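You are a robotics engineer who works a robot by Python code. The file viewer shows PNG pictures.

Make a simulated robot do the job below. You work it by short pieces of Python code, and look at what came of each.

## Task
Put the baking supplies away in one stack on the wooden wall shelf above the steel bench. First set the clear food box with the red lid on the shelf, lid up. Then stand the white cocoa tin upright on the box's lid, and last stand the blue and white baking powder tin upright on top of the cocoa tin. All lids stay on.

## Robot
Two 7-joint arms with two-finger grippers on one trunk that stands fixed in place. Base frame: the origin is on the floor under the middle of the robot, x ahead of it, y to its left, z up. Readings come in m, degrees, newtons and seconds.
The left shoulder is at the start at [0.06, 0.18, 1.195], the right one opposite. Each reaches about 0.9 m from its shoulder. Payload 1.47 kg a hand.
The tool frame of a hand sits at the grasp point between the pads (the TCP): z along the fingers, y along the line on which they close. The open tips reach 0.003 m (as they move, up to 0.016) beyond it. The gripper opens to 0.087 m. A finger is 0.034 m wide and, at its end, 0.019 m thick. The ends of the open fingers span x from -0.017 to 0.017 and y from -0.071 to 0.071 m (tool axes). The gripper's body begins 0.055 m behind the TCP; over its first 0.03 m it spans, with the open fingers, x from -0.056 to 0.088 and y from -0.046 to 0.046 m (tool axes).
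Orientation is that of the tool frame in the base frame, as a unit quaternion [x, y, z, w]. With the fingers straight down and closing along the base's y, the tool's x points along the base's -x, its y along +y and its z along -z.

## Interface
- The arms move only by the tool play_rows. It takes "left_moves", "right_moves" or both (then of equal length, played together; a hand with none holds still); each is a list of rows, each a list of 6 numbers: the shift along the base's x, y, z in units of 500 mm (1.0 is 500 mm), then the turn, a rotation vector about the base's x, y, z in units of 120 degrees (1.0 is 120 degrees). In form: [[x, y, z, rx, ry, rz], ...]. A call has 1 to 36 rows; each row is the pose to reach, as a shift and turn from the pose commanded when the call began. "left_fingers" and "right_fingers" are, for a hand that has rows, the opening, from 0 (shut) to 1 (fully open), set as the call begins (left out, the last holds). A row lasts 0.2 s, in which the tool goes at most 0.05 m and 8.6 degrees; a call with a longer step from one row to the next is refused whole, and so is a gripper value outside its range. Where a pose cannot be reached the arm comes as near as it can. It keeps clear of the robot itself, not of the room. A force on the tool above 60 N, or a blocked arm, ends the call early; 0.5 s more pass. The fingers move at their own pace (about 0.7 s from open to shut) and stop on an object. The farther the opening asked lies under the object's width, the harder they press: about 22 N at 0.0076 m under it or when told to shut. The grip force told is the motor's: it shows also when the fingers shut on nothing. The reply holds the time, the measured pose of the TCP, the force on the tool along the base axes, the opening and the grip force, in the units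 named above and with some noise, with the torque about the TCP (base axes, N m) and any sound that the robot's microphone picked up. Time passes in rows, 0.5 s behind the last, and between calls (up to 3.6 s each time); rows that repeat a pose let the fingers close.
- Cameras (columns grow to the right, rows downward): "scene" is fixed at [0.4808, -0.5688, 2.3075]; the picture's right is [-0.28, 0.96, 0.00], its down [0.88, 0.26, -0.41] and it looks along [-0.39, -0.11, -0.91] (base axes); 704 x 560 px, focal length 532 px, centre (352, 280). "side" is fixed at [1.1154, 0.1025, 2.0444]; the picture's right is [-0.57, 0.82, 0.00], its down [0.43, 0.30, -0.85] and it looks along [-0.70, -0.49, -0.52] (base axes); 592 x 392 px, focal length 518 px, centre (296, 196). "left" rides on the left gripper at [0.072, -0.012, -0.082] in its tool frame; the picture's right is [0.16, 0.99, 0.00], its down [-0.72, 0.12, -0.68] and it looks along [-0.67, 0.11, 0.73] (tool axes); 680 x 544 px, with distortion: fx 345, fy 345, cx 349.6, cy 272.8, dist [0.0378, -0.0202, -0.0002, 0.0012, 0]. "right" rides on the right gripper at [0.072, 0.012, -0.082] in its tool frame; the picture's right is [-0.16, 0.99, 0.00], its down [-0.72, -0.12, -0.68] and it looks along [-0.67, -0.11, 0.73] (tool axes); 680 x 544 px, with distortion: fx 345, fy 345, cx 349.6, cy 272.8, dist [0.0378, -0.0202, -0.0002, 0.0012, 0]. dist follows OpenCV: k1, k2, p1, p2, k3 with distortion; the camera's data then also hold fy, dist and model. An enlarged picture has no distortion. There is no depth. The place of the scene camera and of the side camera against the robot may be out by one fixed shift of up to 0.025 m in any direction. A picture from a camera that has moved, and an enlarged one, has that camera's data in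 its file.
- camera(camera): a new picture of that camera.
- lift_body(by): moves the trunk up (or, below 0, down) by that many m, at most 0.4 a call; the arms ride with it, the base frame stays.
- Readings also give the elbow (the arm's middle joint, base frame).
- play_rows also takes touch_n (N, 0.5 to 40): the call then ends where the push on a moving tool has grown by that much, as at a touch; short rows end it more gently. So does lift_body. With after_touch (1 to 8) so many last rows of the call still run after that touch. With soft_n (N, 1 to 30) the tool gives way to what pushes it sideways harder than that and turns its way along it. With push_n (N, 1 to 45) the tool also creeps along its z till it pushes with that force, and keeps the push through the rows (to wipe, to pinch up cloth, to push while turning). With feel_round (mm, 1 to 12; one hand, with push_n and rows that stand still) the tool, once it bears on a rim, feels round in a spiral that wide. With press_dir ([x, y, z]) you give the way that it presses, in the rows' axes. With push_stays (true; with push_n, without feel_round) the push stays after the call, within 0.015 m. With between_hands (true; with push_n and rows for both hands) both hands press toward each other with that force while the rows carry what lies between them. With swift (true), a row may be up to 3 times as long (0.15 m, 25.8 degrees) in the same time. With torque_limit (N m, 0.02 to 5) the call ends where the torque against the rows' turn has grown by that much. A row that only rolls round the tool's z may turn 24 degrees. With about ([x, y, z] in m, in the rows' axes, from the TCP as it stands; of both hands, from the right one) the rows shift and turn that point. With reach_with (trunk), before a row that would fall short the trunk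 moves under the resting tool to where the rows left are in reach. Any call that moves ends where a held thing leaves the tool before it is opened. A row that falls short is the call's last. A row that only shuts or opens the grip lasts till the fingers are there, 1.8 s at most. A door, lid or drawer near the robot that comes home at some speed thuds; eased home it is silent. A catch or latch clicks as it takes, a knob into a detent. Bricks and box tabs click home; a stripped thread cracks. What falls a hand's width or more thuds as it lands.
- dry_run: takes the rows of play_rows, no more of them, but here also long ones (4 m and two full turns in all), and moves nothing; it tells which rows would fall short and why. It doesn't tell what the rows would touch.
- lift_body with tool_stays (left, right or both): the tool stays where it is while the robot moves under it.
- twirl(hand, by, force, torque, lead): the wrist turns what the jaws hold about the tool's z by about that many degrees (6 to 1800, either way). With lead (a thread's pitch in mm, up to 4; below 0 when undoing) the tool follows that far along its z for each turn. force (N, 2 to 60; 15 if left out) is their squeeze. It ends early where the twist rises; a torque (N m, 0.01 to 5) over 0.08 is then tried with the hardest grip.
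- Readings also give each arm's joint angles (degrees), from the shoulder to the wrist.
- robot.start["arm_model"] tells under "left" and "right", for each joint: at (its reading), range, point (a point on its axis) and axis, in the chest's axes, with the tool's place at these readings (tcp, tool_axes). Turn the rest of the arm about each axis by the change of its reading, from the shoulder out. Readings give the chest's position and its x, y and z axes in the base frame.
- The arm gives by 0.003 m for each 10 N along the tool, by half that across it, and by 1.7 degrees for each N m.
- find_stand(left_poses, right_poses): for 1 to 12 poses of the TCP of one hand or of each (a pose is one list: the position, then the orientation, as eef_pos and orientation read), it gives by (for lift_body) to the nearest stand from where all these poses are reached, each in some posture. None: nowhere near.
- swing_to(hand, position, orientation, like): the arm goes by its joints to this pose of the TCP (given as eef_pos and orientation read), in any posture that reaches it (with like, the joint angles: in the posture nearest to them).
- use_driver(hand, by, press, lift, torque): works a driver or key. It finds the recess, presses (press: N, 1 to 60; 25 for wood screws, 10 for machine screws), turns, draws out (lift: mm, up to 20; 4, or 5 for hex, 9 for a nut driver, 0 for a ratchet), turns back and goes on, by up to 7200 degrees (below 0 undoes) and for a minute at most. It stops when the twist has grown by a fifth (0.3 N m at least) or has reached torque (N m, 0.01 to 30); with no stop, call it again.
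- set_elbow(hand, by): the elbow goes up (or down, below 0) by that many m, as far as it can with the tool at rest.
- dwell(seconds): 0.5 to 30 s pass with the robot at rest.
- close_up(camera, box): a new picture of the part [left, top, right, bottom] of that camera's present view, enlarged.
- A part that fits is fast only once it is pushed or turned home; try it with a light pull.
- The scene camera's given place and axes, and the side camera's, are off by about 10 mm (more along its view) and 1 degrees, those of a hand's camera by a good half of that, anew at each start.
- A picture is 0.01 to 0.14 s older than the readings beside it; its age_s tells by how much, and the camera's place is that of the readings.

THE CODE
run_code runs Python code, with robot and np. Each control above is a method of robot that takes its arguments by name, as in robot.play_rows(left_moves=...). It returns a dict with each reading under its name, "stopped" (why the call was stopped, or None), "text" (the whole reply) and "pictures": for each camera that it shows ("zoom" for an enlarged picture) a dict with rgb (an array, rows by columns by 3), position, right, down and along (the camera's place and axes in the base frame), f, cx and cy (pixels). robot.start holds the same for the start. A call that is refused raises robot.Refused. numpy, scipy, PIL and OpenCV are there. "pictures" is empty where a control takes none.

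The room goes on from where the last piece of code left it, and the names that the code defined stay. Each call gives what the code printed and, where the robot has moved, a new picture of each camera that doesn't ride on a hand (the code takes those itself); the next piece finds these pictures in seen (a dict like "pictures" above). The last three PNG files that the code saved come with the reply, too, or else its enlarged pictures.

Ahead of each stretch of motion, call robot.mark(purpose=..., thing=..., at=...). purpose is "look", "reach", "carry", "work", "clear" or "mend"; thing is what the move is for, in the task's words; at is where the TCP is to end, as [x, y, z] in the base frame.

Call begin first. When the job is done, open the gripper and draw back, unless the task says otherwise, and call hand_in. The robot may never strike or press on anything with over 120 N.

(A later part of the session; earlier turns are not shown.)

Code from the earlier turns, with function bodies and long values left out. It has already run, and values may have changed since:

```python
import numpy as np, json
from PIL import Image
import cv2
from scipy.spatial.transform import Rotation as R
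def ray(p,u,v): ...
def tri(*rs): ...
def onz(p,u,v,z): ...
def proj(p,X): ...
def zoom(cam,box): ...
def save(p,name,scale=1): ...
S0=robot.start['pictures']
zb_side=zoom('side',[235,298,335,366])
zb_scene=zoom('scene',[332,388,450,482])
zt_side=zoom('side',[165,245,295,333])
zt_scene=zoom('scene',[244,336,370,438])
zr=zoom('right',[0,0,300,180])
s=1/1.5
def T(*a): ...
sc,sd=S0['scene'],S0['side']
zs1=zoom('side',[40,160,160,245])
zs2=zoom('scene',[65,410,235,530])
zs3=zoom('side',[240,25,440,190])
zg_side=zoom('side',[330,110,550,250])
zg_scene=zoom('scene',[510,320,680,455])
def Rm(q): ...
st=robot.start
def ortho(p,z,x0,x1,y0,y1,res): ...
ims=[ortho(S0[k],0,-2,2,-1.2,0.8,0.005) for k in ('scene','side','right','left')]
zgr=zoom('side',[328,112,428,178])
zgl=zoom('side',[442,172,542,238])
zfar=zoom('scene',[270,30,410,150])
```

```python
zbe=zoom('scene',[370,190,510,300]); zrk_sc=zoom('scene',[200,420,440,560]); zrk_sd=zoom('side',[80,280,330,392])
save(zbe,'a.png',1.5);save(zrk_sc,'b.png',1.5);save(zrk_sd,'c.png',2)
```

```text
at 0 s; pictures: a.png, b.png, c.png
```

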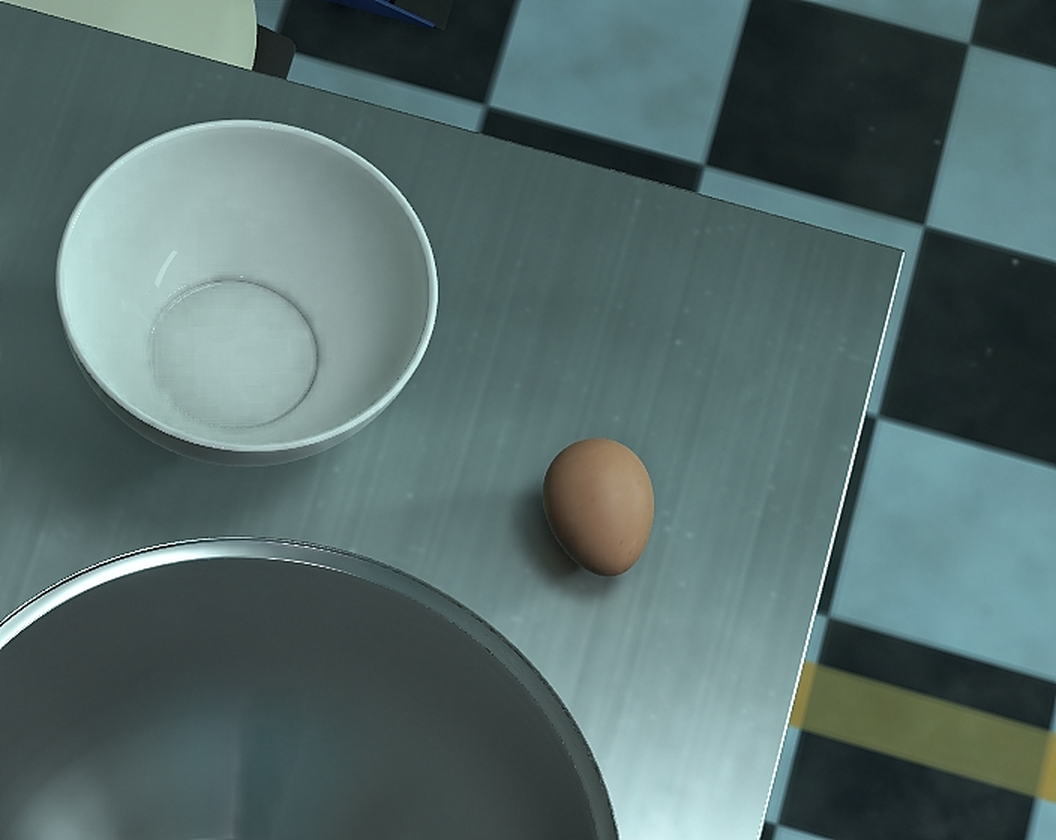

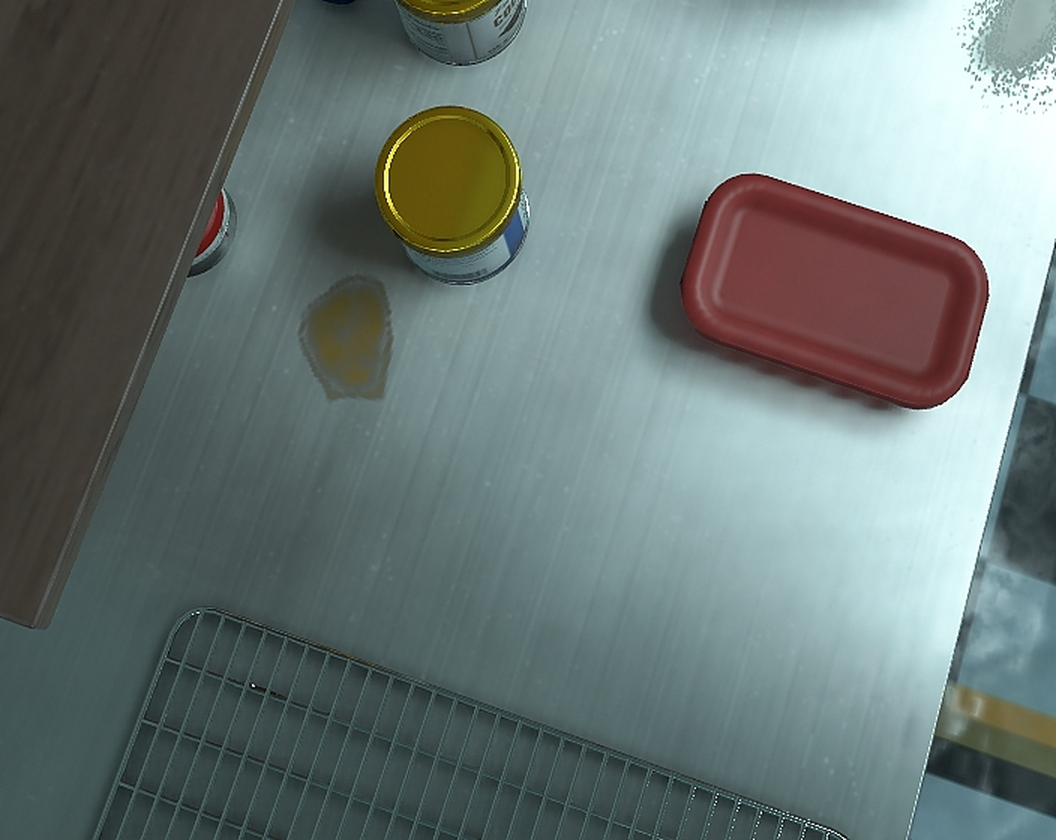

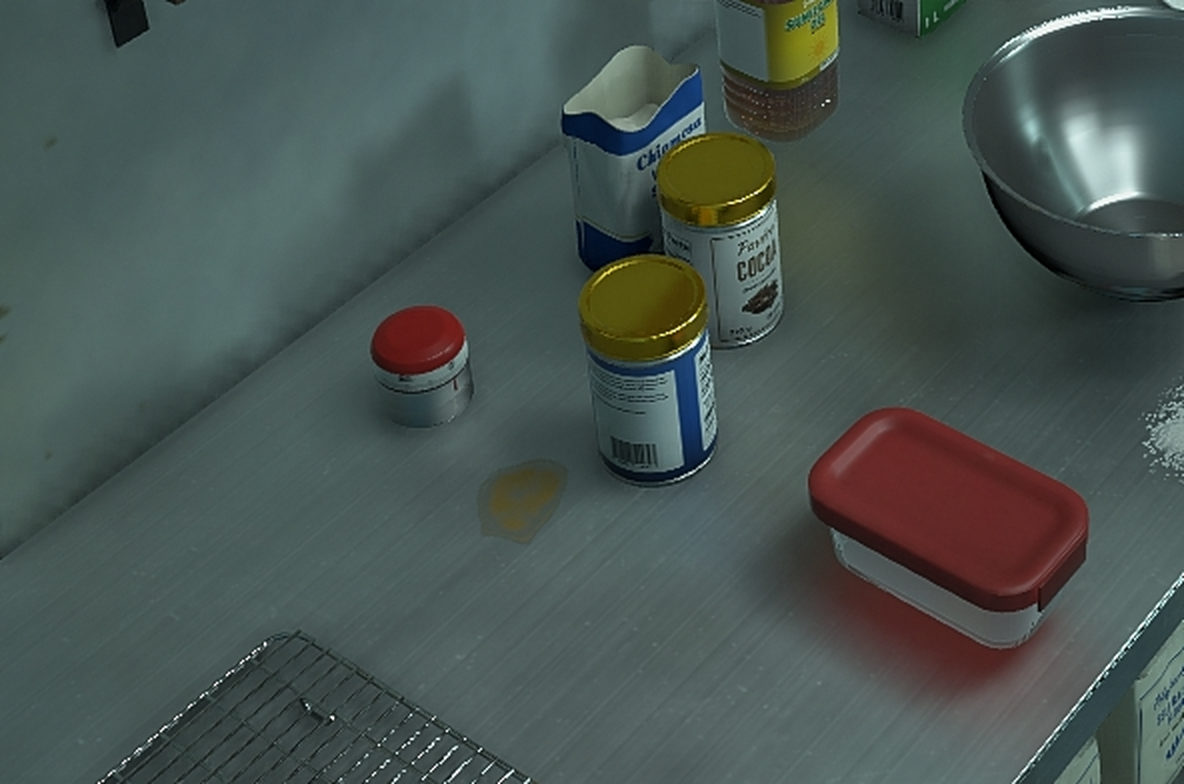

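```python
from scipy.optimize import least_squares
def corr(p,c):
    q=dict(p);Rr=R.from_rotvec(c[3:]).as_matrix()
    q['position']=p['position']+c[:3]
    for k in('right','down','along'): q[k]=Rr@p[k]
    return q
pr=np.array(st['right_eef_pos']);pl=np.array(st['left_eef_pos'])
h=.5
V=dict(scene=np.zeros(6),side=np.zeros(6),right=np.zeros(6),shift=np.zeros(3),yaw=[0.],
 screw=[.008,.04,.065],bscrew=[.03,.02,.08],nub=[.045,.09],rib=[.017,.07,.01],tip=[.017,.05,0.],root=[.017,.02,.055],
 shelf=[.54,-.42,-.8,-1.04,1.37],bench=[-.41,-.41,.89],corner=[-1.8,-1.05],t1=[-1.7,-.9],t2=[-1.55,-.9],
 green=[-.1,-.9,1.47],orange=[-.2,-.9,1.47],st1=[.37,-.78],st2=[.37,-.8],tab=[.297,-.448,.94],
 cocoa=[.165,-.8,1.],bp=[.288,-.758,1.],timer=[.32,-.92,.95])
keys=list(V);sizes=[len(V[k]) for k in keys]
def unpack(x):
    o={};i=0
    for k,n in zip(keys,sizes):o[k]=x[i:i+n];i+=n
    return o
def resid(x,verbose=False):
    v=unpack(x);r=[]
    Y=R.from_rotvec([0,0,v['yaw'][0]]).as_matrix()
    def ob(cam,p,k,uv,X,sig=0.0006):
        o,d=ray(corr(p,v[cam]),uv[0]*k-.5*(1-k),uv[1]*k-.5*(1-k));e=np.array(X)-o;e/=np.linalg.norm(e)
        rr=(e-d)/sig;r.extend(rr)
        if verbose and np.linalg.norm(rr)>1.5:print(cam,uv,np.linalg.norm(rr).round(1))
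    def ol(cam,p,k,uv,X,D,sig=0.0006):
        o,d=ray(corr(p,v[cam]),uv[0]*k,uv[1]*k);n=np.cross(np.array(X)-o,D);n/=np.linalg.norm(n);r.append(n@d/sig)
        if verbose and abs(r[-1])>1.5:print('line',cam,uv,r[-1])
    m=lambda a,sx,sy:np.array([a[0]*sx,a[1]*sy,a[2]])
    nub=np.array([v['nub'][0],0,v['nub'][1]])
    for p,P,L in((zgr,pr,[(782,293),(829,254),(626,208),(501,143),(932,664),(1013,586),(170,439),(838,709),(257,539),(659,393)]),(zgl,pl,[(896,250),(932,193),(734,158),(597,88),(1070,697),(1128,581),(40,370),(922,737),(137,484),(720,361)])):
        Xs=[m(v['screw'],1,1),m(v['screw'],-1,1),m(v['bscrew'],1,1),nub,m(v['rib'],1,1),m(v['rib'],-1,1),m(v['rib'],1,-1),m(v['tip'],1,1),m(v['tip'],1,-1),m(v['root'],1,1)]
        for uv,X in zip(L,Xs):ob('side',p,h,uv,P+X,.0008)
    for uv,X in(((421,322),m(v['screw'],-1,-1)),((408,404),m(v['screw'],1,-1)),((634,592),nub),((148,442),m(v['rib'],1,-1)),((171,305),m(v['rib'],-1,-1)),((803,641),m(v['rib'],1,1)),((521,506),m(v['bscrew'],1,-1))):
        ob('scene',zg_scene,s,uv,pr+X,.001)
    x1,x0,yf,yb,zs=v['shelf']
    ob('side',zs1,s,(555,416),Y@[x1,yf,zs]);ob('scene',zs2,s,(887,680),Y@[x1,yf,zs])
    ob('side',zs1,s,(123,210),Y@[x1,yb,zs]);ob('scene',zs2,s,(67,384),Y@[x1,yb,zs])
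    ob('side',zs3,s,(431,239),Y@[x0,yf,zs]);ob('scene',zfar,s,(833,265),Y@[x0,yf,zs]);ob('scene',zfar,s,(167,102),Y@[x0,yb,zs])
    B=Y@v['bench'];zb=B[2]
    ob('side',zg_side,h,(467,714),B);ob('scene',zbe,s,(903,251),B)
    for cam,p,k,uv in(('scene',zbe,s,(762,838)),('scene',zrk_sc,s,(1054,243)),('scene',zrk_sc,s,(913,838)),('side',zrk_sd,h,(1182,577)),('side',zrk_sd,h,(1020,782)),('right',zr,s,(952,0)),('right',zr,s,(1018,278))):
        ol(cam,p,k,uv,B,Y[:,0],.001)
    for cam,p,k,uv in(('scene',zbe,s,(0,2)),('scene',zbe,s,(480,132)),('side',zg_side,h,(175,608))):
        ol(cam,p,k,uv,B,Y[:,1],.001)
    for n,a,b in(('corner',(931,267),(373,556)),('t1',(1056,365),(443,610)),('t2',(1008,501),(391,667))):
        X=[*v[n],0];ob('scene',zfar,s,a,X);ob('side',zg_side,h,b,X)
    for n,a,b in(('green',(206,535),(185,190)),('orange',(289,329),(232,167))):
        ob('scene',zfar,s,a,v[n]);ob('side',zs3,s,b,v[n])
    for n,a,b,c in(('st1',(383,398),(527,543),(520,535)),('st2',(329,398),(481,534),(490,555))):
        X=[*v[n],zb];ob('scene',zrk_sc,s,a,X,.001);ob('side',zrk_sd,h,b,X,.001);ob('right',zr,s,c,X,.0015)
    ob('side',zb_side,s,(570,455),v['tab']);ob('scene',zb_scene,s,(787,598),v['tab']);ob('right',zr,s,(930,285),v['tab'],.003)
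    ob('side',zt_side,s,(453,115),v['cocoa']);ob('scene',zt_scene,s,(486,172),v['cocoa'])
    ob('side',zt_side,s,(350,295),v['bp']);ob('scene',zt_scene,s,(485,606),v['bp']);ob('right',zr,s,(315,417),v['bp'],.002)
    ob('side',zrk_sd,h,(418,333),v['timer'],.0015);ob('right',zr,s,(203,516),v['timer'],.003)
    r.append((v['root'][0]-v['tip'][0])/.0005)
    for c in('scene','side'):
        r.extend((v[c][:3]-v['shift'])/.008);r.extend(v[c][3:]/.012)
    r.extend(v['shift']/.012);r.extend(v['right'][:3]/.004);r.extend(v['right'][3:]/.007)
    return np.array(r)
sol=least_squares(resid,np.concatenate([np.array(V[k],float) for k in keys]),loss='soft_l1',f_scale=2,x_scale='jac')
resid(sol.x,True);C=unpack(sol.x)
sd_=unpack(np.sqrt(np.diag(np.linalg.inv(sol.jac.T@sol.jac))))
for k in keys:print(k,C[k],sd_[k])
```

```text
scene [ 0.0083 -0.0205 -0.0069  0.0055  0.0052  0.0232] [0.0018 0.0026 0.0053 0.0024 0.0021 0.003 ]
side [ 0.0086 -0.0188 -0.0017 -0.0007 -0.0012 -0.0136] [0.0025 0.0026 0.0058 0.0018 0.0016 0.0028]
right [-0.     -0.0005 -0.0002 -0.0006  0.0026 -0.0061] [0.0032 0.003  0.0037 0.0044 0.0047 0.0048]
shift [ 0.007  -0.0165 -0.0035] [0.0054 0.0059 0.0069]
yaw [-0.0012] [0.0032]
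screw [0.0093 0.0368 0.0744] [0.0005 0.0004 0.0052]
bscrew [0.03   0.0171 0.0924] [0.0011 0.0007 0.0053]
nub [0.0447 0.1054] [0.0009 0.0053]
rib [0.0166 0.0739 0.0188] [0.0004 0.0003 0.0052]
tip [0.0135 0.0569 0.003 ] [0.0016 0.0004 0.0052]
root [0.0135 0.0186 0.0523] [0.0016 0.0007 0.0053]
shelf [ 0.5456 -0.4495 -0.8051 -1.0411  1.3748] [0.002  0.0035 0.0013 0.0016 0.0051]
bench [-0.4495 -0.4279  0.866 ] [0.0036 0.002  0.0046]
corner [-1.8677 -1.0464] [0.0102 0.0093]
t1 [-1.7981 -0.9193] [0.0099 0.0089]
t2 [-1.6457 -0.9207] [0.0092 0.0084]
green [-0.1921 -0.921   1.4778] [0.0028 0.002  0.0052]
orange [-0.2732 -0.9253  1.4767] [0.0031 0.0021 0.0052]
st1 [ 0.4012 -0.7832] [0.0019 0.0019]
st2 [ 0.4111 -0.812 ] [0.002 0.002]
tab [ 0.2952 -0.4656  0.9266] [0.0017 0.0014 0.0049]
cocoa [ 0.1656 -0.8157  0.9932] [0.0021 0.0017 0.0051]
bp [ 0.2893 -0.7713  0.9935] [0.0018 0.0015 0.0048]
timer [ 0.3428 -0.9286  0.9225] [0.003  0.0046 0.0065]
at 0 s; pictures: none, as the robot has not moved
```

```python
cS=lambda p:corr(p,C['scene']); cD=lambda p:corr(p,C['side'])
def onp(p,u,v,ax,val):
    o,d=ray(p,u,v);return o+d*(val-o[ax])/d[ax]
print('lid outline');print(np.array([onz(cS(zb_scene),u*s,v*s,.925) for u,v in [(390,189),(755,308),(830,430),(787,598),(650,652),(262,521),(203,402),(253,243)]]))
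print('recess');print(np.array([onz(cS(zb_scene),u*s,v*s,.926) for u,v in [(335,262),(752,397),(700,588),(280,445)]]))
print('bottom side');print(np.array([onz(cD(zb_side),u*s,v*s,.867) for u,v in [(203,405),(222,425),(350,492),(470,556),(505,566),(540,556),(570,525),(608,475)]]))
print('lid low edge');print(np.array([onp(cD(zb_side),u*s,v*s,0,.321) for u,v in [(190,346),(330,421),(455,489)]]))
print('tab');print(np.array([onp(cD(zb_side),u*s,v*s,1,-.4656) for u,v in [(570,455),(570,499),(655,402),(655,361)]]))
print('far top');print(np.array([onp(cD(zb_side),u*s,v*s,0,.229) for u,v in [(360,137),(620,268)]]))
def circ(c,r,z,n=90):
    a=np.linspace(0,2*np.pi,n);return np.c_[c[0]+r*np.cos(a),c[1]+r*np.sin(a),np.full(n,z)]
def draw(p,curves,name,scale=1.5,col=(0,255,0)):
    im=cv2.resize(np.ascontiguousarray(p['rgb']),None,fx=scale,fy=scale,interpolation=cv2.INTER_CUBIC)
    for c in curves:
        for u,v in (proj(p,c)+.5)*scale-.5:
            if abs(u)<5000 and abs(v)<5000: cv2.circle(im,(int(round(u)),int(round(v))),1,col,-1)
    Image.fromarray(im).save(name)
cur=[circ(C[k],r,z) for k in('cocoa','bp') for r,z in((.04,.9925),(.038,.867))]
draw(cD(zt_side),cur,'a.png');draw(cS(zt_scene),cur,'b.png')
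zz=zoom('side',[250,318,320,366]);im=zz['rgb'].astype(float);save((np.clip(im*2,0,255)).astype('u1'),'c.png',2)
```

```text
lid outline
[[ 0.2209 -0.6016  0.925 ]
 [ 0.2214 -0.4936  0.925 ]
 [ 0.2474 -0.4649  0.925 ]
 [ 0.2947 -0.4651  0.925 ]
 [ 0.3199 -0.4974  0.925 ]
 [ 0.3193 -0.6094  0.925 ]
 [ 0.2936 -0.6347  0.925 ]
 [ 0.2474 -0.6344  0.925 ]]
recess
[[ 0.2455 -0.6106  0.926 ]
 [ 0.2456 -0.4882  0.926 ]
 [ 0.2996 -0.4888  0.926 ]
 [ 0.2983 -0.6107  0.926 ]]
bottom side
[[ 0.3032 -0.6113  0.867 ]
 [ 0.3066 -0.6005  0.867 ]
 [ 0.3057 -0.5475  0.867 ]
 [ 0.3053 -0.499   0.867 ]
 [ 0.3022 -0.4871  0.867 ]
 [ 0.2924 -0.4799  0.867 ]
 [ 0.2762 -0.4789  0.867 ]
 [ 0.2515 -0.48    0.867 ]]
lid low edge
[[ 0.321  -0.6004  0.9178]
 [ 0.321  -0.5429  0.9179]
 [ 0.321  -0.4933  0.9174]]
tab
[[ 0.2963 -0.4656  0.9274]
 [ 0.2962 -0.4656  0.907 ]
 [ 0.2457 -0.4656  0.9055]
 [ 0.2461 -0.4656  0.9251]]
far top
[[ 0.229  -0.5971  0.9393]
 [ 0.229  -0.4906  0.9384]]
at 0 s; pictures: a.png, b.png, c.png
```

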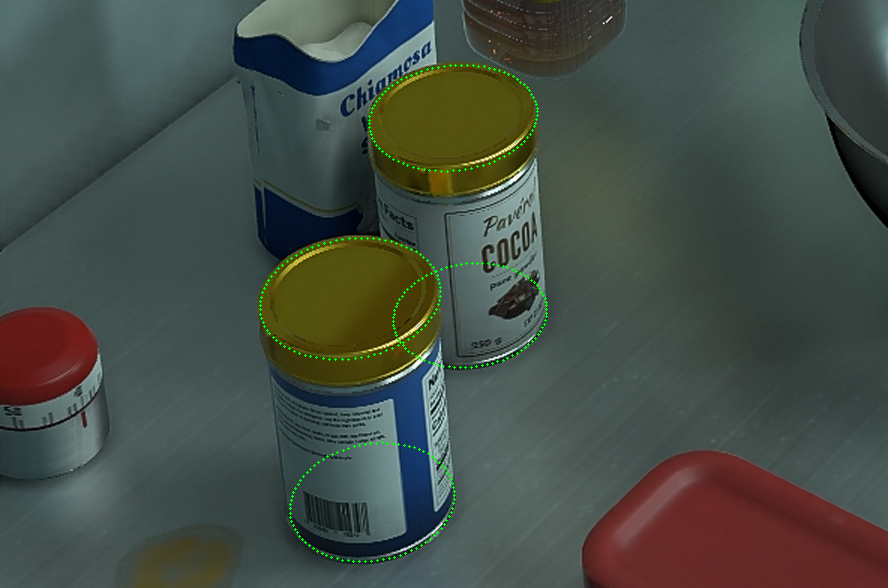

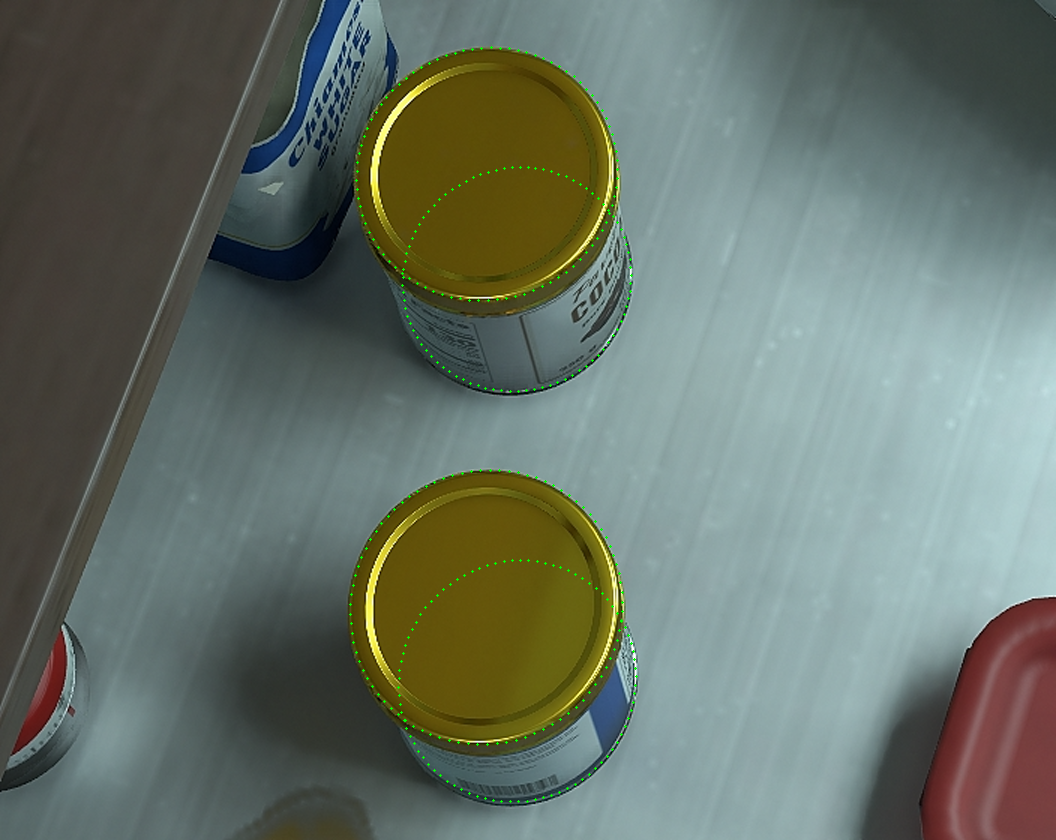

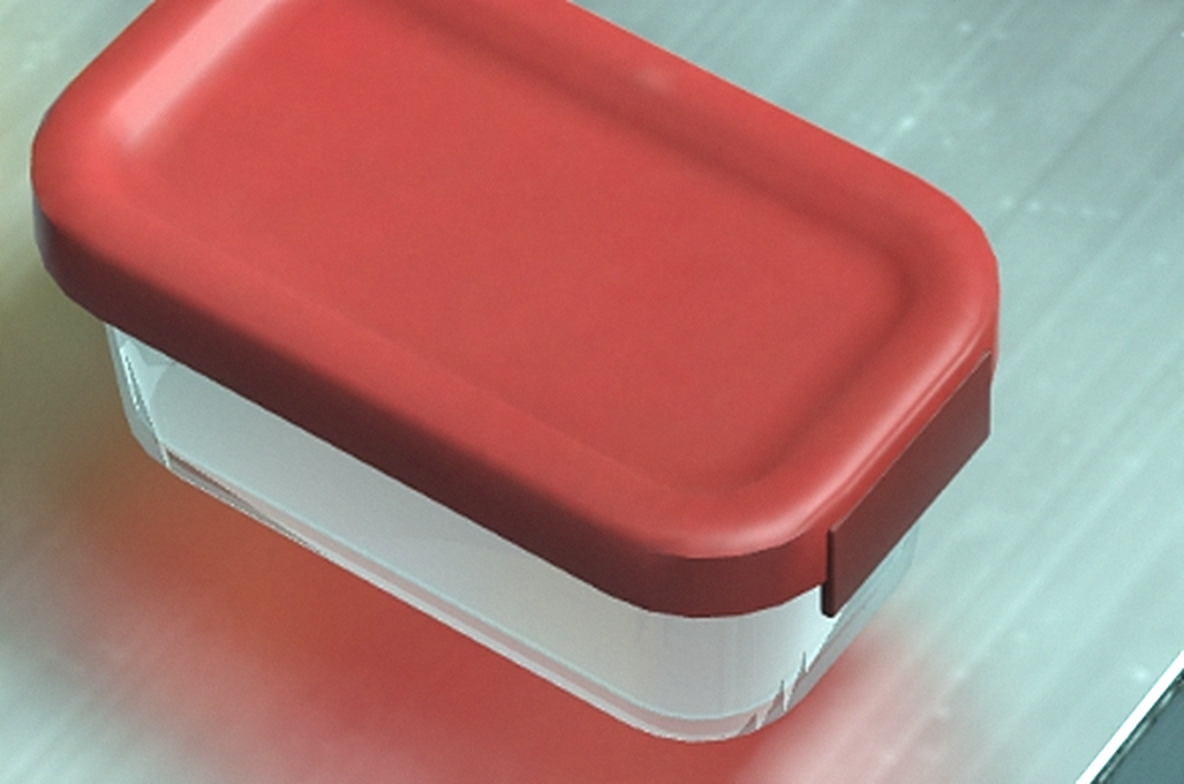

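```python
def rrect(c,hx,hy,r,z,yaw=0,n=14):
    P=[]
    for i,(sx,sy) in enumerate(((1,1),(-1,1),(-1,-1),(1,-1))):
        a=np.linspace(0,np.pi/2,n)+i*np.pi/2
        P.append(np.c_[sx*(hx-r)+r*np.cos(a),sy*(hy-r)+r*np.sin(a)])
    Q=[]
    for i in range(4):
        Q.append(P[i]);Q.append(np.linspace(P[i][-1],P[(i+1)%4][0],30))
    Q=np.vstack(Q);cy,sy=np.cos(yaw),np.sin(yaw)
    return np.c_[c[0]+cy*Q[:,0]-sy*Q[:,1],c[1]+sy*Q[:,0]+cy*Q[:,1],np.full(len(Q),z)]
bc=(.2708,-.5498)
zz2=cD(zz);zz2['rgb']=np.clip(zz['rgb']*2.,0,255).astype('u1')
cur=[rrect(bc,.049,.0835,.027,.917),rrect(bc,.036,.0715,.016,.869),rrect(bc,.039,.074,.017,.90)]
draw(zz2,cur,'a.png',2,(0,0,255)); draw(cS(zb_scene),[rrect(bc,.049,.0835,.027,.917),rrect(bc,.049,.0835,.027,.930)],'b.png')
# gripper body
def gp(P,pts): return np.array([P+np.array(x) for x in pts])
def seg(a,b,n=30): return np.linspace(a,b,n)
cur=[circ(pl,.035,pl[2]+.060),circ(pl,.035,pl[2]+.087)]
for y in(-.015,.015):
    cur.append(seg(pl+[.056,y,.066],pl+[.056,y,.105]));cur.append(seg(pl+[.056,y,.066],pl+[.034,y,.066]))
cur.append(seg(pl+[.056,-.015,.066],pl+[.056,.015,.066]))
g=cD(zgl);g['rgb']=np.clip(zgl['rgb']*2.,0,255).astype('u1');draw(g,cur,'c.png',2,(255,0,0))
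def ori(pitch,yaw=0,flip=False):
    # fingers along -y turned by yaw about z, pitched down; camera (+x tool) up
    p=np.radians(pitch);z=np.array([0,-np.cos(p),-np.sin(p)]);x=np.array([0,-np.sin(p),np.cos(p)])
    if flip:x=-x
    return R.from_rotvec([0,0,np.radians(yaw)])*R.from_matrix(np.c_[x,np.cross(z,x),z])
for flip in(False,True):
  for nm,P,pt in(('box',[.271,-.493,.893],20),('box',[.271,-.493,.893],10),('box',[.271,-.47,.893],0),('box',[.271,-.46,.893],-10),('cocoa',[.166,-.805,.94],0),('bp',[.289,-.76,.94],0),('sh box',[.15,-.85,1.402],0),('sh box',[.15,-.85,1.402],20),('sh c',[.15,-.895,1.52],0),('sh bp',[.15,-.895,1.66],0)):
    r=robot.find_stand(right_poses=[P+list(ori(pt,0,flip).as_quat())]);print(flip,nm,pt,r['text'])
```

```text
False box 20 by: 0.0
False box 10 by: 0.0
False box 0 by: 0.0
False box -10 by: 0.0
False cocoa 0 by: 0.0
False bp 0 by: 0.0
False sh box 0 by: 0.0
False sh box 20 by: 0.0
False sh c 0 by: 0.0
False sh bp 0 by: None
True box 20 by: 0.0
True box 10 by: 0.0
True box 0 by: 0.0
True box -10 by: 0.0
True cocoa 0 by: 0.0
True bp 0 by: 0.0
True sh box 0 by: 0.0
True sh box 20 by: 0.0
True sh c 0 by: 0.0
True sh bp 0 by: None
at 0 s; pictures: scene, side, a.png, b.png, c.png
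```

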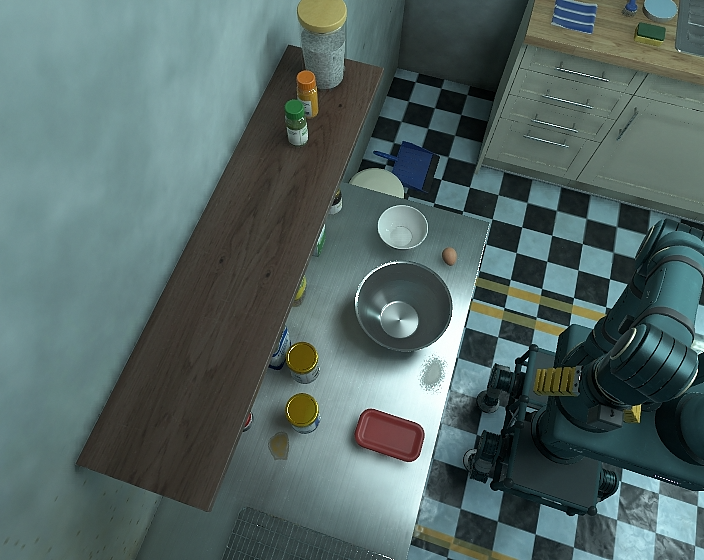

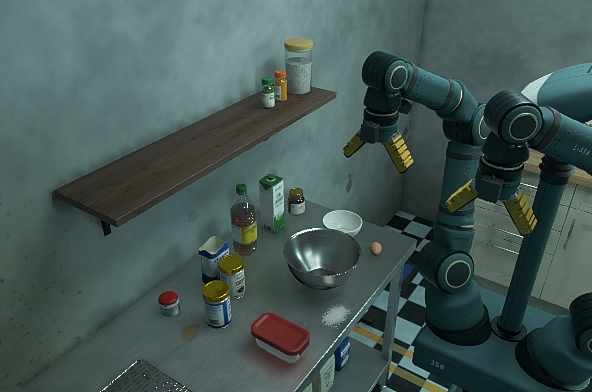

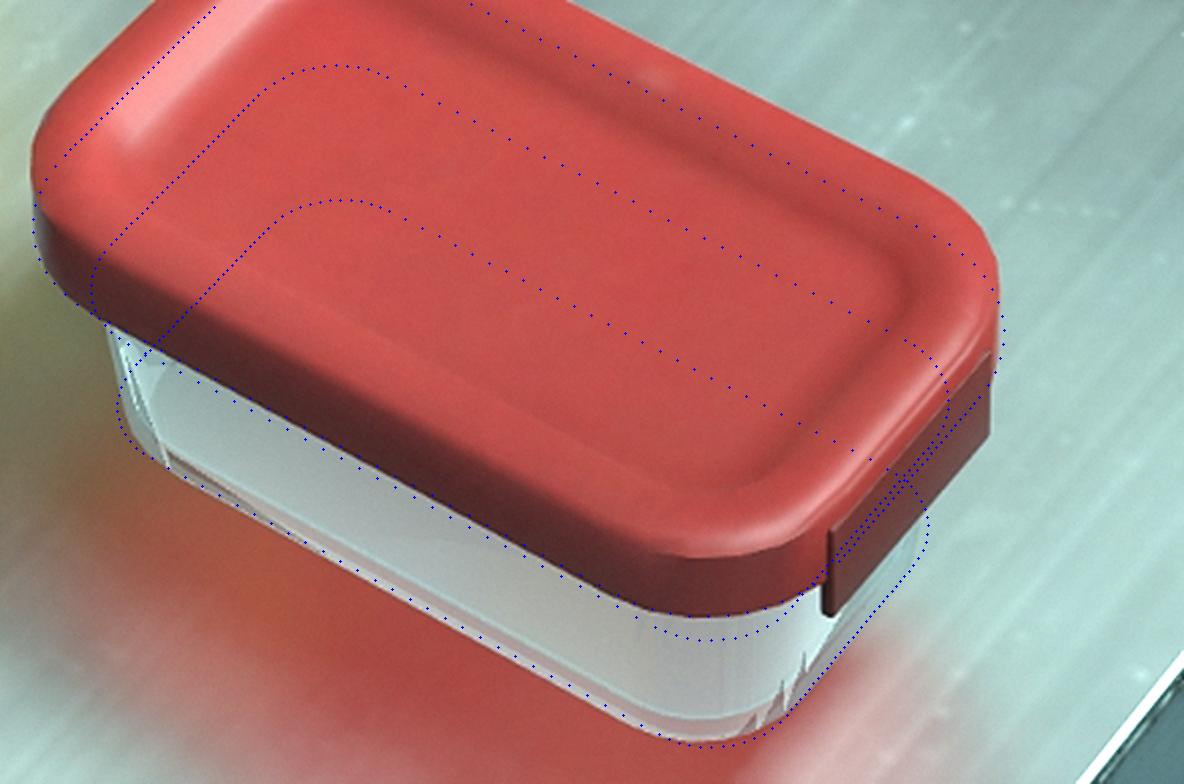

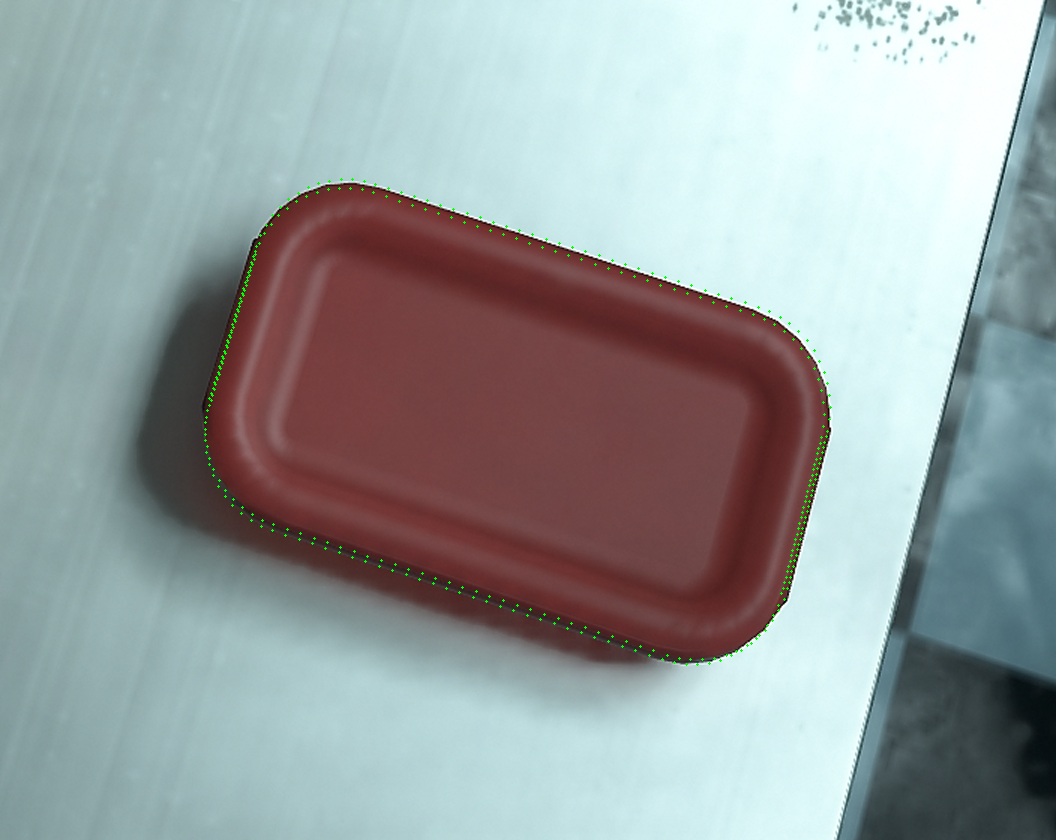

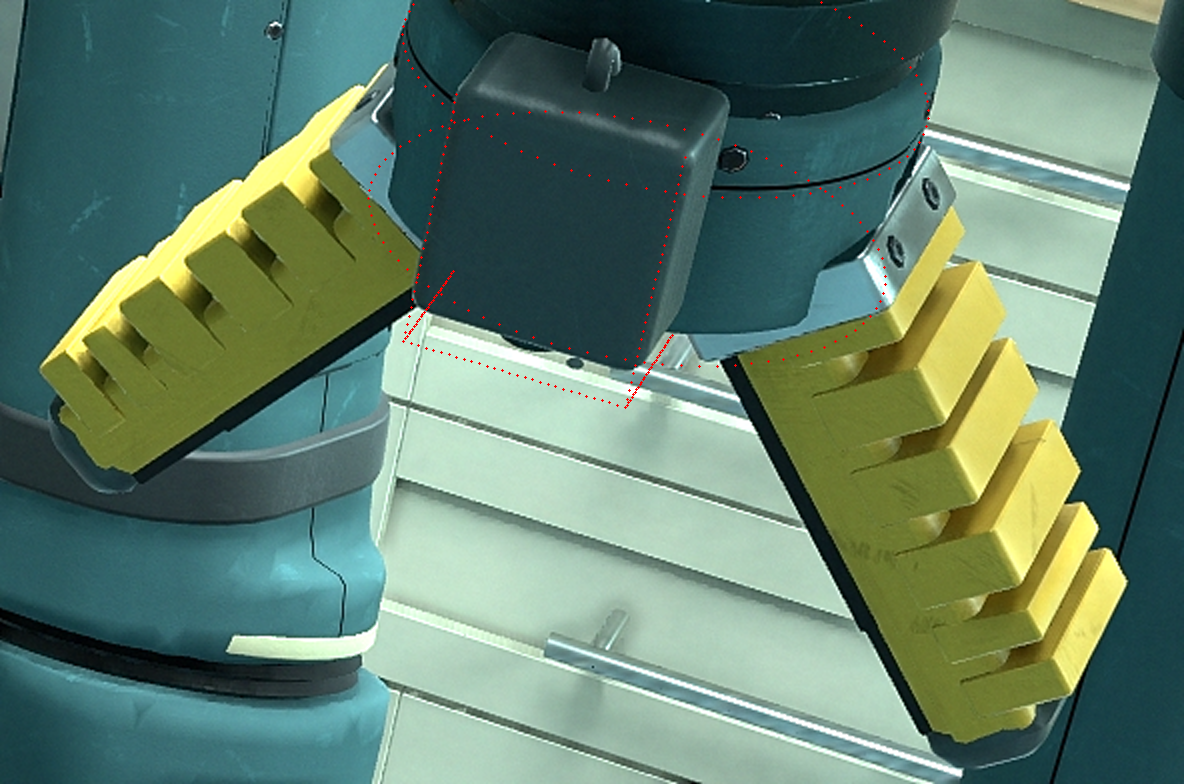

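```python
AM=st['arm_model']['right'];q0=np.array(AM['at']);LIM=np.array(AM['range']);PT=np.array(AM['point']);AX=np.array(AM['axis']);AX/=np.linalg.norm(AX,axis=1)[:,None]
chest=np.array(st['chest position'])
def fk(q,ch=None):
    ch=chest if ch is None else ch
    M=np.eye(3);t=np.zeros(3);pts=[];axs=[]
    for i in range(7):
        pts.append(M@PT[i]+t+ch);axs.append(M@AX[i])
        Ri=R.from_rotvec(AX[i]*np.radians(q[i]-q0[i])).as_matrix()
        t=t+M@(PT[i]-Ri@PT[i]);M=M@Ri
    return M@np.array(AM['tcp'])+t+ch,M@np.array(AM['tool_axes']).T,np.array(pts),np.array(axs)
def swivel(pts):
    u=pts[5]-pts[1];u/=np.linalg.norm(u);e=pts[3]-pts[1];e-=u*(e@u)
    up=np.array([0,0,1.])-u*u[2];up/=np.linalg.norm(up);fw=np.cross(up,u)
    return np.degrees(np.arctan2(e@fw,e@up))
def ik(P,O,qi,sw=None,ch=None,bounds=True):
    def f(q):
        p,M,pts,_=fk(q,ch)
        r=list((p-P)*1000)+list(np.degrees((R.from_matrix(M)*O.inv()).as_rotvec())*3)
        if sw is not None:r.append((swivel(pts)-sw)*.1)
        return np.r_[r,(q-qi)*.001]
    o=least_squares(f,np.clip(qi,LIM[:,0]+.1,LIM[:,1]-.1),bounds=(LIM[:,0],LIM[:,1]) if bounds else (-np.inf,np.inf))
    return o.x,np.linalg.norm(o.fun[:6])
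np.set_printoptions(precision=3,suppress=True,linewidth=160)
for nm,P,yw in(('box',[.271,-.493,.893],0),('boxback',[.271,-.43,.893],0),('mid',[.24,-.62,1.2],0),('cocoa',[.166,-.805,.935],-10),('bp',[.289,-.76,.935],0),('sh box',[.15,-.84,1.402],0),('sh c',[.15,-.885,1.52],0),('sh bp',[.15,-.885,1.64],0)):
    for sw in(-30,0,30,60):
        q,e=ik(np.array(P),ori(0,yw),np.array([60,50,0,80,0,-40,150.]),sw,bounds=False)
        print(nm,sw,q.round(0),round(e,1),fk(q)[2][3])
print('bowl',[tri(ray(cD(sd),322,251),ray(cS(sc),404,306))],[onz(cS(sc),u,v,.98) for u,v in((355,305),(453,305),(404,261),(392,350))])
print('bag',[onz(cD(zt_side),u*s,v*s,.868) for u,v in((262,245),(285,258))],[onz(cS(zt_scene),u*s,v*s,.868) for u,v in((212,260),(305,278),(397,65))])
```

```text
box -30 [  53.   70.    6.  126.   43. -125.  186.] 0.0 [ 0.277 -0.473  1.183]
box 0 [  26.   72.  -18.  126.   63. -103.  204.] 0.0 [ 0.377 -0.361  1.208]
box 30 [  3.  85. -38. 126.  75. -78. 214.] 0.0 [ 0.423 -0.219  1.184]
box 60 [-15. 103. -53. 126.  85. -50. 219.] 0.0 [ 0.404 -0.084  1.116]
boxback -30 [  39.   75.    2.  128.   62. -124.  201.] 0.0 [ 0.342 -0.411  1.174]
boxback 0 [ 12.  79. -20. 128.  77. -98. 211.] 0.0 [ 0.412 -0.276  1.198]
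boxback 30 [-11.  91. -37. 128.  88. -71. 215.] 0.0 [ 0.421 -0.124  1.174]
boxback 60 [-30. 109. -48. 128. 101. -43. 212.] 0.0 [0.364 0.004 1.11 ]
mid -30 [ -65.  -18. -111.  141.   31.  -94.  147.] 0.0 [ 0.038 -0.418  1.471]
mid 0 [177. -14. 121. 141.  37. -77. 171.] 0.0 [ 0.165 -0.325  1.513]
mid 30 [-200.  -40. -268.  141.   35.  -60.  196.] 0.0 [ 0.293 -0.233  1.471]
mid 60 [-18.  67. -99. 141.  23. -45. 228.] 0.0 [ 0.388 -0.166  1.355]
cocoa -30 [ 94.  59.  28.  96.  11. -89. 153.] 0.0 [ 0.054 -0.544  1.231]
cocoa 0 [ 69.  55.  -7.  96.  28. -81. 175.] 0.0 [ 0.169 -0.523  1.258]
cocoa 30 [ 46.  64. -40.  96.  42. -67. 194.] 0.0 [ 0.276 -0.472  1.231]
cocoa 60 [ 33.  81. -66.  96.  52. -50. 213.] 0.0 [ 0.344 -0.406  1.157]
bp -30 [ 80.  59.  23.  97.  13. -91. 154.] 0.0 [ 0.133 -0.536  1.233]
bp 0 [ 54.  57. -12.  97.  31. -82. 175.] 0.0 [ 0.243 -0.489  1.26 ]
bp 30 [ 33.  67. -43.  97.  45. -68. 194.] 0.0 [ 0.336 -0.415  1.233]
bp 60 [ 20.  85. -67.  97.  55. -50. 211.] 0.0 [ 0.389 -0.334  1.158]
sh box -30 [-24. -18. -83.  97.  34. -41. 124.] 0.0 [-0.024 -0.373  1.494]
sh box 0 [178.  -4.  98.  97.  23. -29. 160.] 0.0 [ 0.09  -0.338  1.523]
sh box 30 [180. -25.  79.  97.  -4. -25. 211.] 0.0 [ 0.209 -0.328  1.494]
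sh box 60 [  11.   46. -113.   97.  -27.  -32.  259.] 0.0 [ 0.3   -0.345  1.414]
sh c -30 [139.  15.  83.  71.  63. -28.  92.] 0.0 [ 0.009 -0.387  1.492]
sh c 0 [ 43.   6. -38.  71.  64. -11. 116.] 0.0 [ 0.091 -0.36   1.511]
sh c 30 [193. -21.  87.  71. -58.  -7. 263.] 0.0 [ 0.178 -0.357  1.492]
sh c 60 [  20.   37. -112.   71.  -65.  -24.  295.] 0.0 [ 0.245 -0.379  1.438]
sh bp -30 [104.  15.  51.  38. 111. -30.  40.] 0.0 [ 0.06  -0.41   1.479]
sh bp 0 [ 64.  12. -17.  38. -27.  23. 205.] 0.0 [ 0.097 -0.396  1.487]
sh bp 30 [ 38.  18. -71.  38.  26.  23. 178.] 0.0 [ 0.138 -0.396  1.479]
sh bp 60 [  36.   28. -101.   38.   68.   30.  163.] 0.0 [ 0.17  -0.409  1.457]
bowl [(array([-0.047, -0.606,  0.992]), [np.float64(0.000131007973814148), np.float64(0.0001310079738143054)])] [array([-0.015, -0.732,  0.98 ]), array([-0.095, -0.483,  0.98 ]), array([-0.181, -0.642,  0.98 ]), array([ 0.075, -0.604,  0.98 ])]
bag [array([ 0.186, -0.936,  0.868]), array([ 0.187, -0.919,  0.868])] [array([ 0.191, -0.914,  0.868]), array([ 0.187, -0.882,  0.868]), array([ 0.109, -0.879,  0.868])]
at 0 s; pictures: none, as the robot has not moved
```

```python
cmdP=np.array(st['right_eef_pos']);cmdO=R.from_quat(st['right_orientation'])
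def rows_of(poses,P0=None,O0=None):
    P0=cmdP if P0 is None else P0;O0=cmdO if O0 is None else O0
    return [list(map(float,np.r_[(np.array(P)-P0)/.5,np.degrees((O*O0.inv()).as_rotvec())/120])) for P,O in poses]
W=[([.271,-.43,.97],ori(20)),([.271,-.493,.893],ori(5)),([.25,-.55,1.2],ori(0)),([.2,-.62,1.44],ori(0)),([.15,-.84,1.42],ori(0)),([.2,-.7,1.42],ori(0)),([.18,-.7,.95],ori(0)),([.166,-.805,.935],ori(0)),([.18,-.7,1.2],ori(0)),([.15,-.72,1.53],ori(0)),([.15,-.885,1.53],ori(0)),([.15,-.885,1.63],ori(0))]
print(robot.dry_run(right_moves=rows_of(W))['text'])
for P,pt,sw in(([.271,-.44,.97],20,25),([.271,-.45,1.1],20,25)):
    q,e=ik(np.array(P),ori(pt),np.array([3,85,-38,126,75,-78,-146.]),sw);print(q,e)
    for t in np.linspace(0,1,11):
        p,M,pts,_=fk(q0+(q-q0)*t);d=(np.array(P)-cmdP);d/=np.linalg.norm(d)
        print(round(t,1),p,np.linalg.norm(np.cross(p-cmdP,d)).round(3),pts[5],pts[3])
```

```text
right hand would fall short: row 1, 2, 3, 4 (row 1: joint 4 at its end (1 is at the shoulder); short by 0.199 m and 38.0 degrees; another posture of the arm reaches the last pose; with reach_with the robot looks for a place from which the rows are in reach)
[ -15.303   65.835  -44.998  146.305   63.998  -57.62  -145.857] 1.9863305973539355e-05
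0.0 [ 0.232 -0.317  1.529] 0.001 [ 0.232 -0.317  1.722] [-0.037 -0.214  1.546]
0.1 [ 0.327 -0.337  1.457] 0.089 [ 0.306 -0.372  1.645] [ 0.003 -0.259  1.547]
0.2 [ 0.41  -0.334  1.376] 0.167 [ 0.372 -0.398  1.553] [ 0.05  -0.294  1.542]
0.3 [ 0.475 -0.318  1.288] 0.231 [ 0.422 -0.4    1.454] [ 0.103 -0.318  1.53 ]
0.4 [ 0.516 -0.299  1.193] 0.275 [ 0.451 -0.383  1.354] [ 0.159 -0.328  1.513]
0.5 [ 0.527 -0.288  1.094] 0.292 [ 0.458 -0.355  1.26 ] [ 0.213 -0.326  1.492]
0.6 [ 0.506 -0.29   1.   ] 0.276 [ 0.442 -0.324  1.179] [ 0.265 -0.311  1.467]
0.7 [ 0.455 -0.312  0.928] 0.227 [ 0.41  -0.296  1.114] [ 0.311 -0.285  1.437]
0.8 [ 0.387 -0.351  0.893] 0.152 [ 0.366 -0.275  1.069] [ 0.35  -0.25   1.405]
0.9 [ 0.32  -0.4    0.908] 0.069 [ 0.318 -0.264  1.043] [ 0.379 -0.208  1.371]
1.0 [ 0.271 -0.44   0.97 ] 0.0 [ 0.271 -0.259  1.036] [ 0.397 -0.161  1.334]
[ -44.287   68.392  -81.856  147.      75.807  -22.544 -172.   ] 27.93290562351913
0.0 [ 0.232 -0.317  1.529] 0.001 [ 0.232 -0.317  1.722] [-0.037 -0.214  1.546]
0.1 [ 0.315 -0.338  1.455] 0.075 [ 0.303 -0.383  1.641] [ 0.001 -0.265  1.545]
0.2 [ 0.388 -0.33   1.372] 0.145 [ 0.37  -0.412  1.545] [ 0.051 -0.301  1.539]
0.3 [ 0.444 -0.307  1.283] 0.208 [ 0.421 -0.411  1.443] [ 0.108 -0.319  1.529]
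0.4 [ 0.477 -0.281  1.19 ] 0.255 [ 0.449 -0.39   1.345] [ 0.166 -0.318  1.516]
0.5 [ 0.484 -0.266  1.097] 0.279 [ 0.453 -0.361  1.261] [ 0.222 -0.298  1.5  ]
0.6 [ 0.463 -0.273  1.016] 0.271 [ 0.436 -0.334  1.197] [ 0.27  -0.263  1.482]
0.7 [ 0.423 -0.307  0.964] 0.228 [ 0.408 -0.313  1.156] [ 0.306 -0.214  1.462]
0.8 [ 0.375 -0.363  0.957] 0.157 [ 0.374 -0.3    1.138] [ 0.329 -0.155  1.44 ]
0.9 [ 0.329 -0.422  1.003] 0.075 [ 0.341 -0.29   1.143] [ 0.337 -0.091  1.416]
1.0 [ 0.289 -0.457  1.098] 0.018 [ 0.311 -0.278  1.163] [ 0.329 -0.025  1.388]
at 0 s; pictures: scene, side
```

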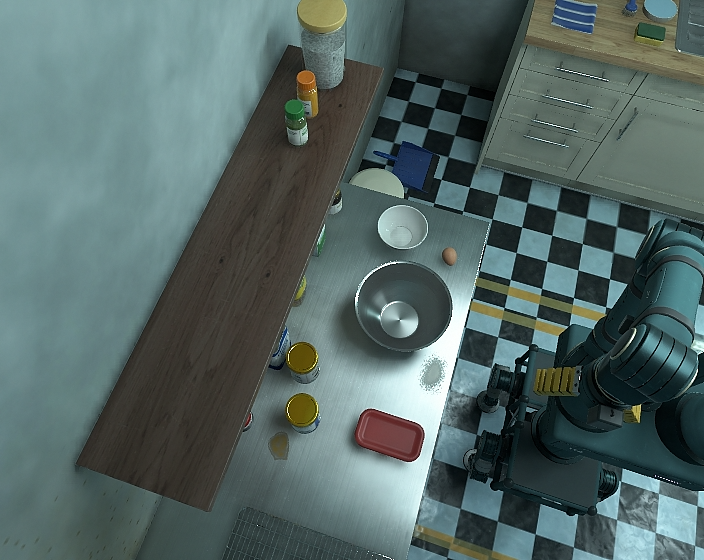

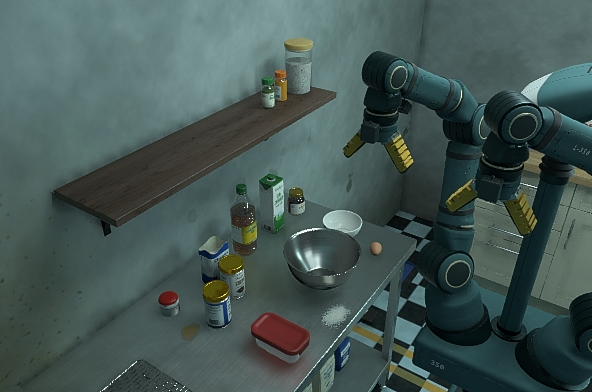

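```python
W=[([.38,-.43,1.1],ori(40,25)),([.28,-.42,.92],ori(15)),([.271,-.493,.893],ori(5)),([.3,-.58,1.15],ori(0)),([.24,-.63,1.44],ori(0)),([.15,-.84,1.42],ori(0)),([.2,-.7,1.42],ori(0)),([.18,-.7,.95],ori(0)),([.166,-.805,.935],ori(0)),([.18,-.7,1.2],ori(0)),([.15,-.72,1.53],ori(0)),([.15,-.885,1.53],ori(0)),([.15,-.885,1.63],ori(0))]
r=robot.dry_run(right_moves=rows_of(W));print(r)
for P,pt,yw,sw in(([.40,-.45,1.05],25,20,35),([.36,-.45,1.0],20,10,30),([.42,-.5,1.1],20,20,40),([.42,-.48,1.15],25,30,40),([.45,-.48,1.2],30,35,40),([.40,-.56,1.15],15,10,35)):
    q,e=ik(np.array(P),ori(pt,yw),np.array([3,65,-38,126,75,-48,-146.]),sw);print(P,q,e)
    d=(np.array(P)-cmdP);d/=np.linalg.norm(d)
    ps=np.array([fk(q0+(q-q0)*t)[0] for t in np.linspace(0,1,21)])
    print('  dev',np.linalg.norm(np.cross(ps-cmdP,d),axis=1).max(),'minz',ps[:,2].min())
```

```text
{'stopped': None, 'text': 'right hand would fall short: row 2 (row 2: joint 4 at its end (1 is at the shoulder); short by 0.176 m and 35.0 degrees; another posture of the arm reaches the last pose; with reach_with the robot looks for a place from which the rows are in reach)', 'right hand would fall short': 'row 2 (row 2: joint 4 at its end (1 is at the shoulder); short by 0.176 m and 35.0 degrees; another posture of the arm reaches the last pose; with reach_with the robot looks for a place from which the rows are in reach)', 'pictures': {}}
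[0.4, -0.45, 1.05] [ -34.793   59.6    -68.792  140.742   39.175  -38.645 -151.533] 3.6488677771462706e-05
  dev 0.1704802583197659 minz 0.96955774210539
[0.36, -0.45, 1.0] [ -24.541   63.815  -54.629  139.79    58.426  -49.707 -154.825] 1.4349306569543825e-05
  dev 0.2371003124975022 minz 0.9284332316711319
[0.42, -0.5, 1.1] [ -34.521   59.515  -78.486  135.46    32.754  -35.139 -150.991] 4.582411234911875e-05
  dev 0.1520505745314599 minz 0.9968800914703555
[0.42, -0.48, 1.15] [ -45.206   54.884  -92.387  139.502    3.643  -30.619 -137.121] 9.595963065107773e-05
  dev 0.10095995865109961 minz 1.034799541836993
[0.45, -0.48, 1.2] [ -51.164   52.512 -101.984  132.294  -28.224  -20.075 -114.59 ] 0.0002102318566334692
  dev 0.08034885457273815 minz 1.0861470883279223
[0.4, -0.56, 1.15] [ -31.011   51.495  -81.269  129.73    48.386  -34.925 -171.107] 3.152567076719098e-05
  dev 0.18815325734074573 minz 1.0446897841215268
at 0 s; pictures: scene, side
```

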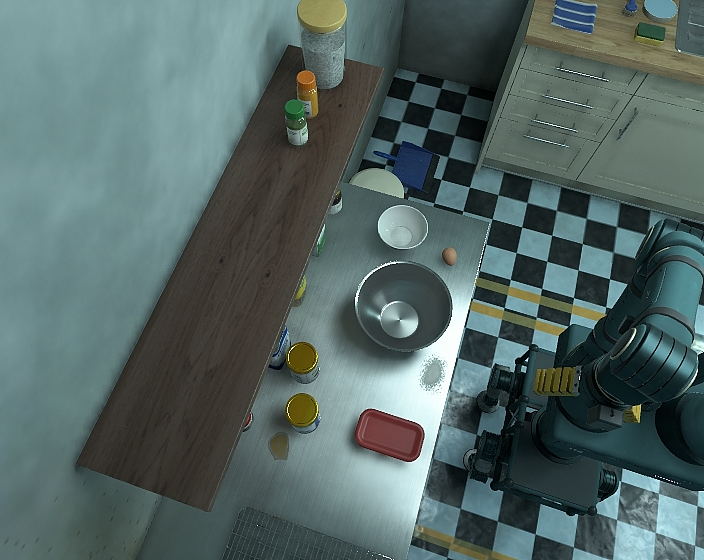

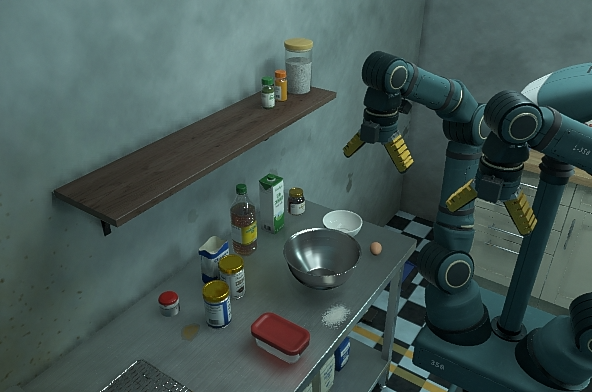

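```python
out=[]
for P in([.34,-.38,.95],[.38,-.38,.98],[.40,-.37,1.0],[.38,-.34,.97],[.42,-.38,1.03],[.36,-.36,.95]):
  for pt in(25,35):
    for yw in(15,30):
      for sw in(10,25):
        q,e=ik(np.array(P),ori(pt,yw),np.array([-13,65,-38,126,55,-48,-146.]),sw)
        d=(np.array(P)-cmdP);d/=np.linalg.norm(d)
        ps=np.array([fk(q0+(q-q0)*t)[0] for t in np.linspace(0,1,21)])
        dev=np.linalg.norm(np.cross(ps-cmdP,d),axis=1).max();sk=P[2]-ps[:,2].min()
        if e<.1 and dev<.2: print(P,pt,yw,sw,q.round(0),round(dev,3),round(sk,3),fk(q)[2][3])
```

```text
[0.4, -0.37, 1.0] 25 30 25 [ -32.   62.  -51.  146.   44.  -55. -151.] 0.192 0.057 [ 0.355 -0.088  1.39 ]
[0.4, -0.37, 1.0] 35 30 10 [ -23.   46.  -43.  146.   43.  -52. -166.] 0.188 0.019 [ 0.327 -0.178  1.444]
[0.4, -0.37, 1.0] 35 30 25 [ -35.   56.  -56.  146.   35.  -43. -151.] 0.167 0.043 [ 0.336 -0.098  1.42 ]
[0.42, -0.38, 1.03] 25 30 10 [ -24.   46.  -43.  144.   47.  -60. -170.] 0.189 0.027 [ 0.326 -0.172  1.444]
[0.42, -0.38, 1.03] 25 30 25 [ -36.   57.  -56.  144.   44.  -50. -157.] 0.172 0.057 [ 0.333 -0.092  1.42 ]
[0.42, -0.38, 1.03] 35 15 25 [ -43.   59.  -64.  137.   67.  -24. -172.] 0.194 0.055 [ 0.316 -0.057  1.425]
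[0.42, -0.38, 1.03] 35 30 10 [ -30.   42.  -50.  143.   44.  -45. -172.] 0.171 0.02 [ 0.302 -0.168  1.467]
[0.42, -0.38, 1.03] 35 30 25 [ -39.   52.  -62.  143.   36.  -36. -157.] 0.15 0.044 [ 0.314 -0.099  1.445]
at 0 s; pictures: none, as the robot has not moved
```

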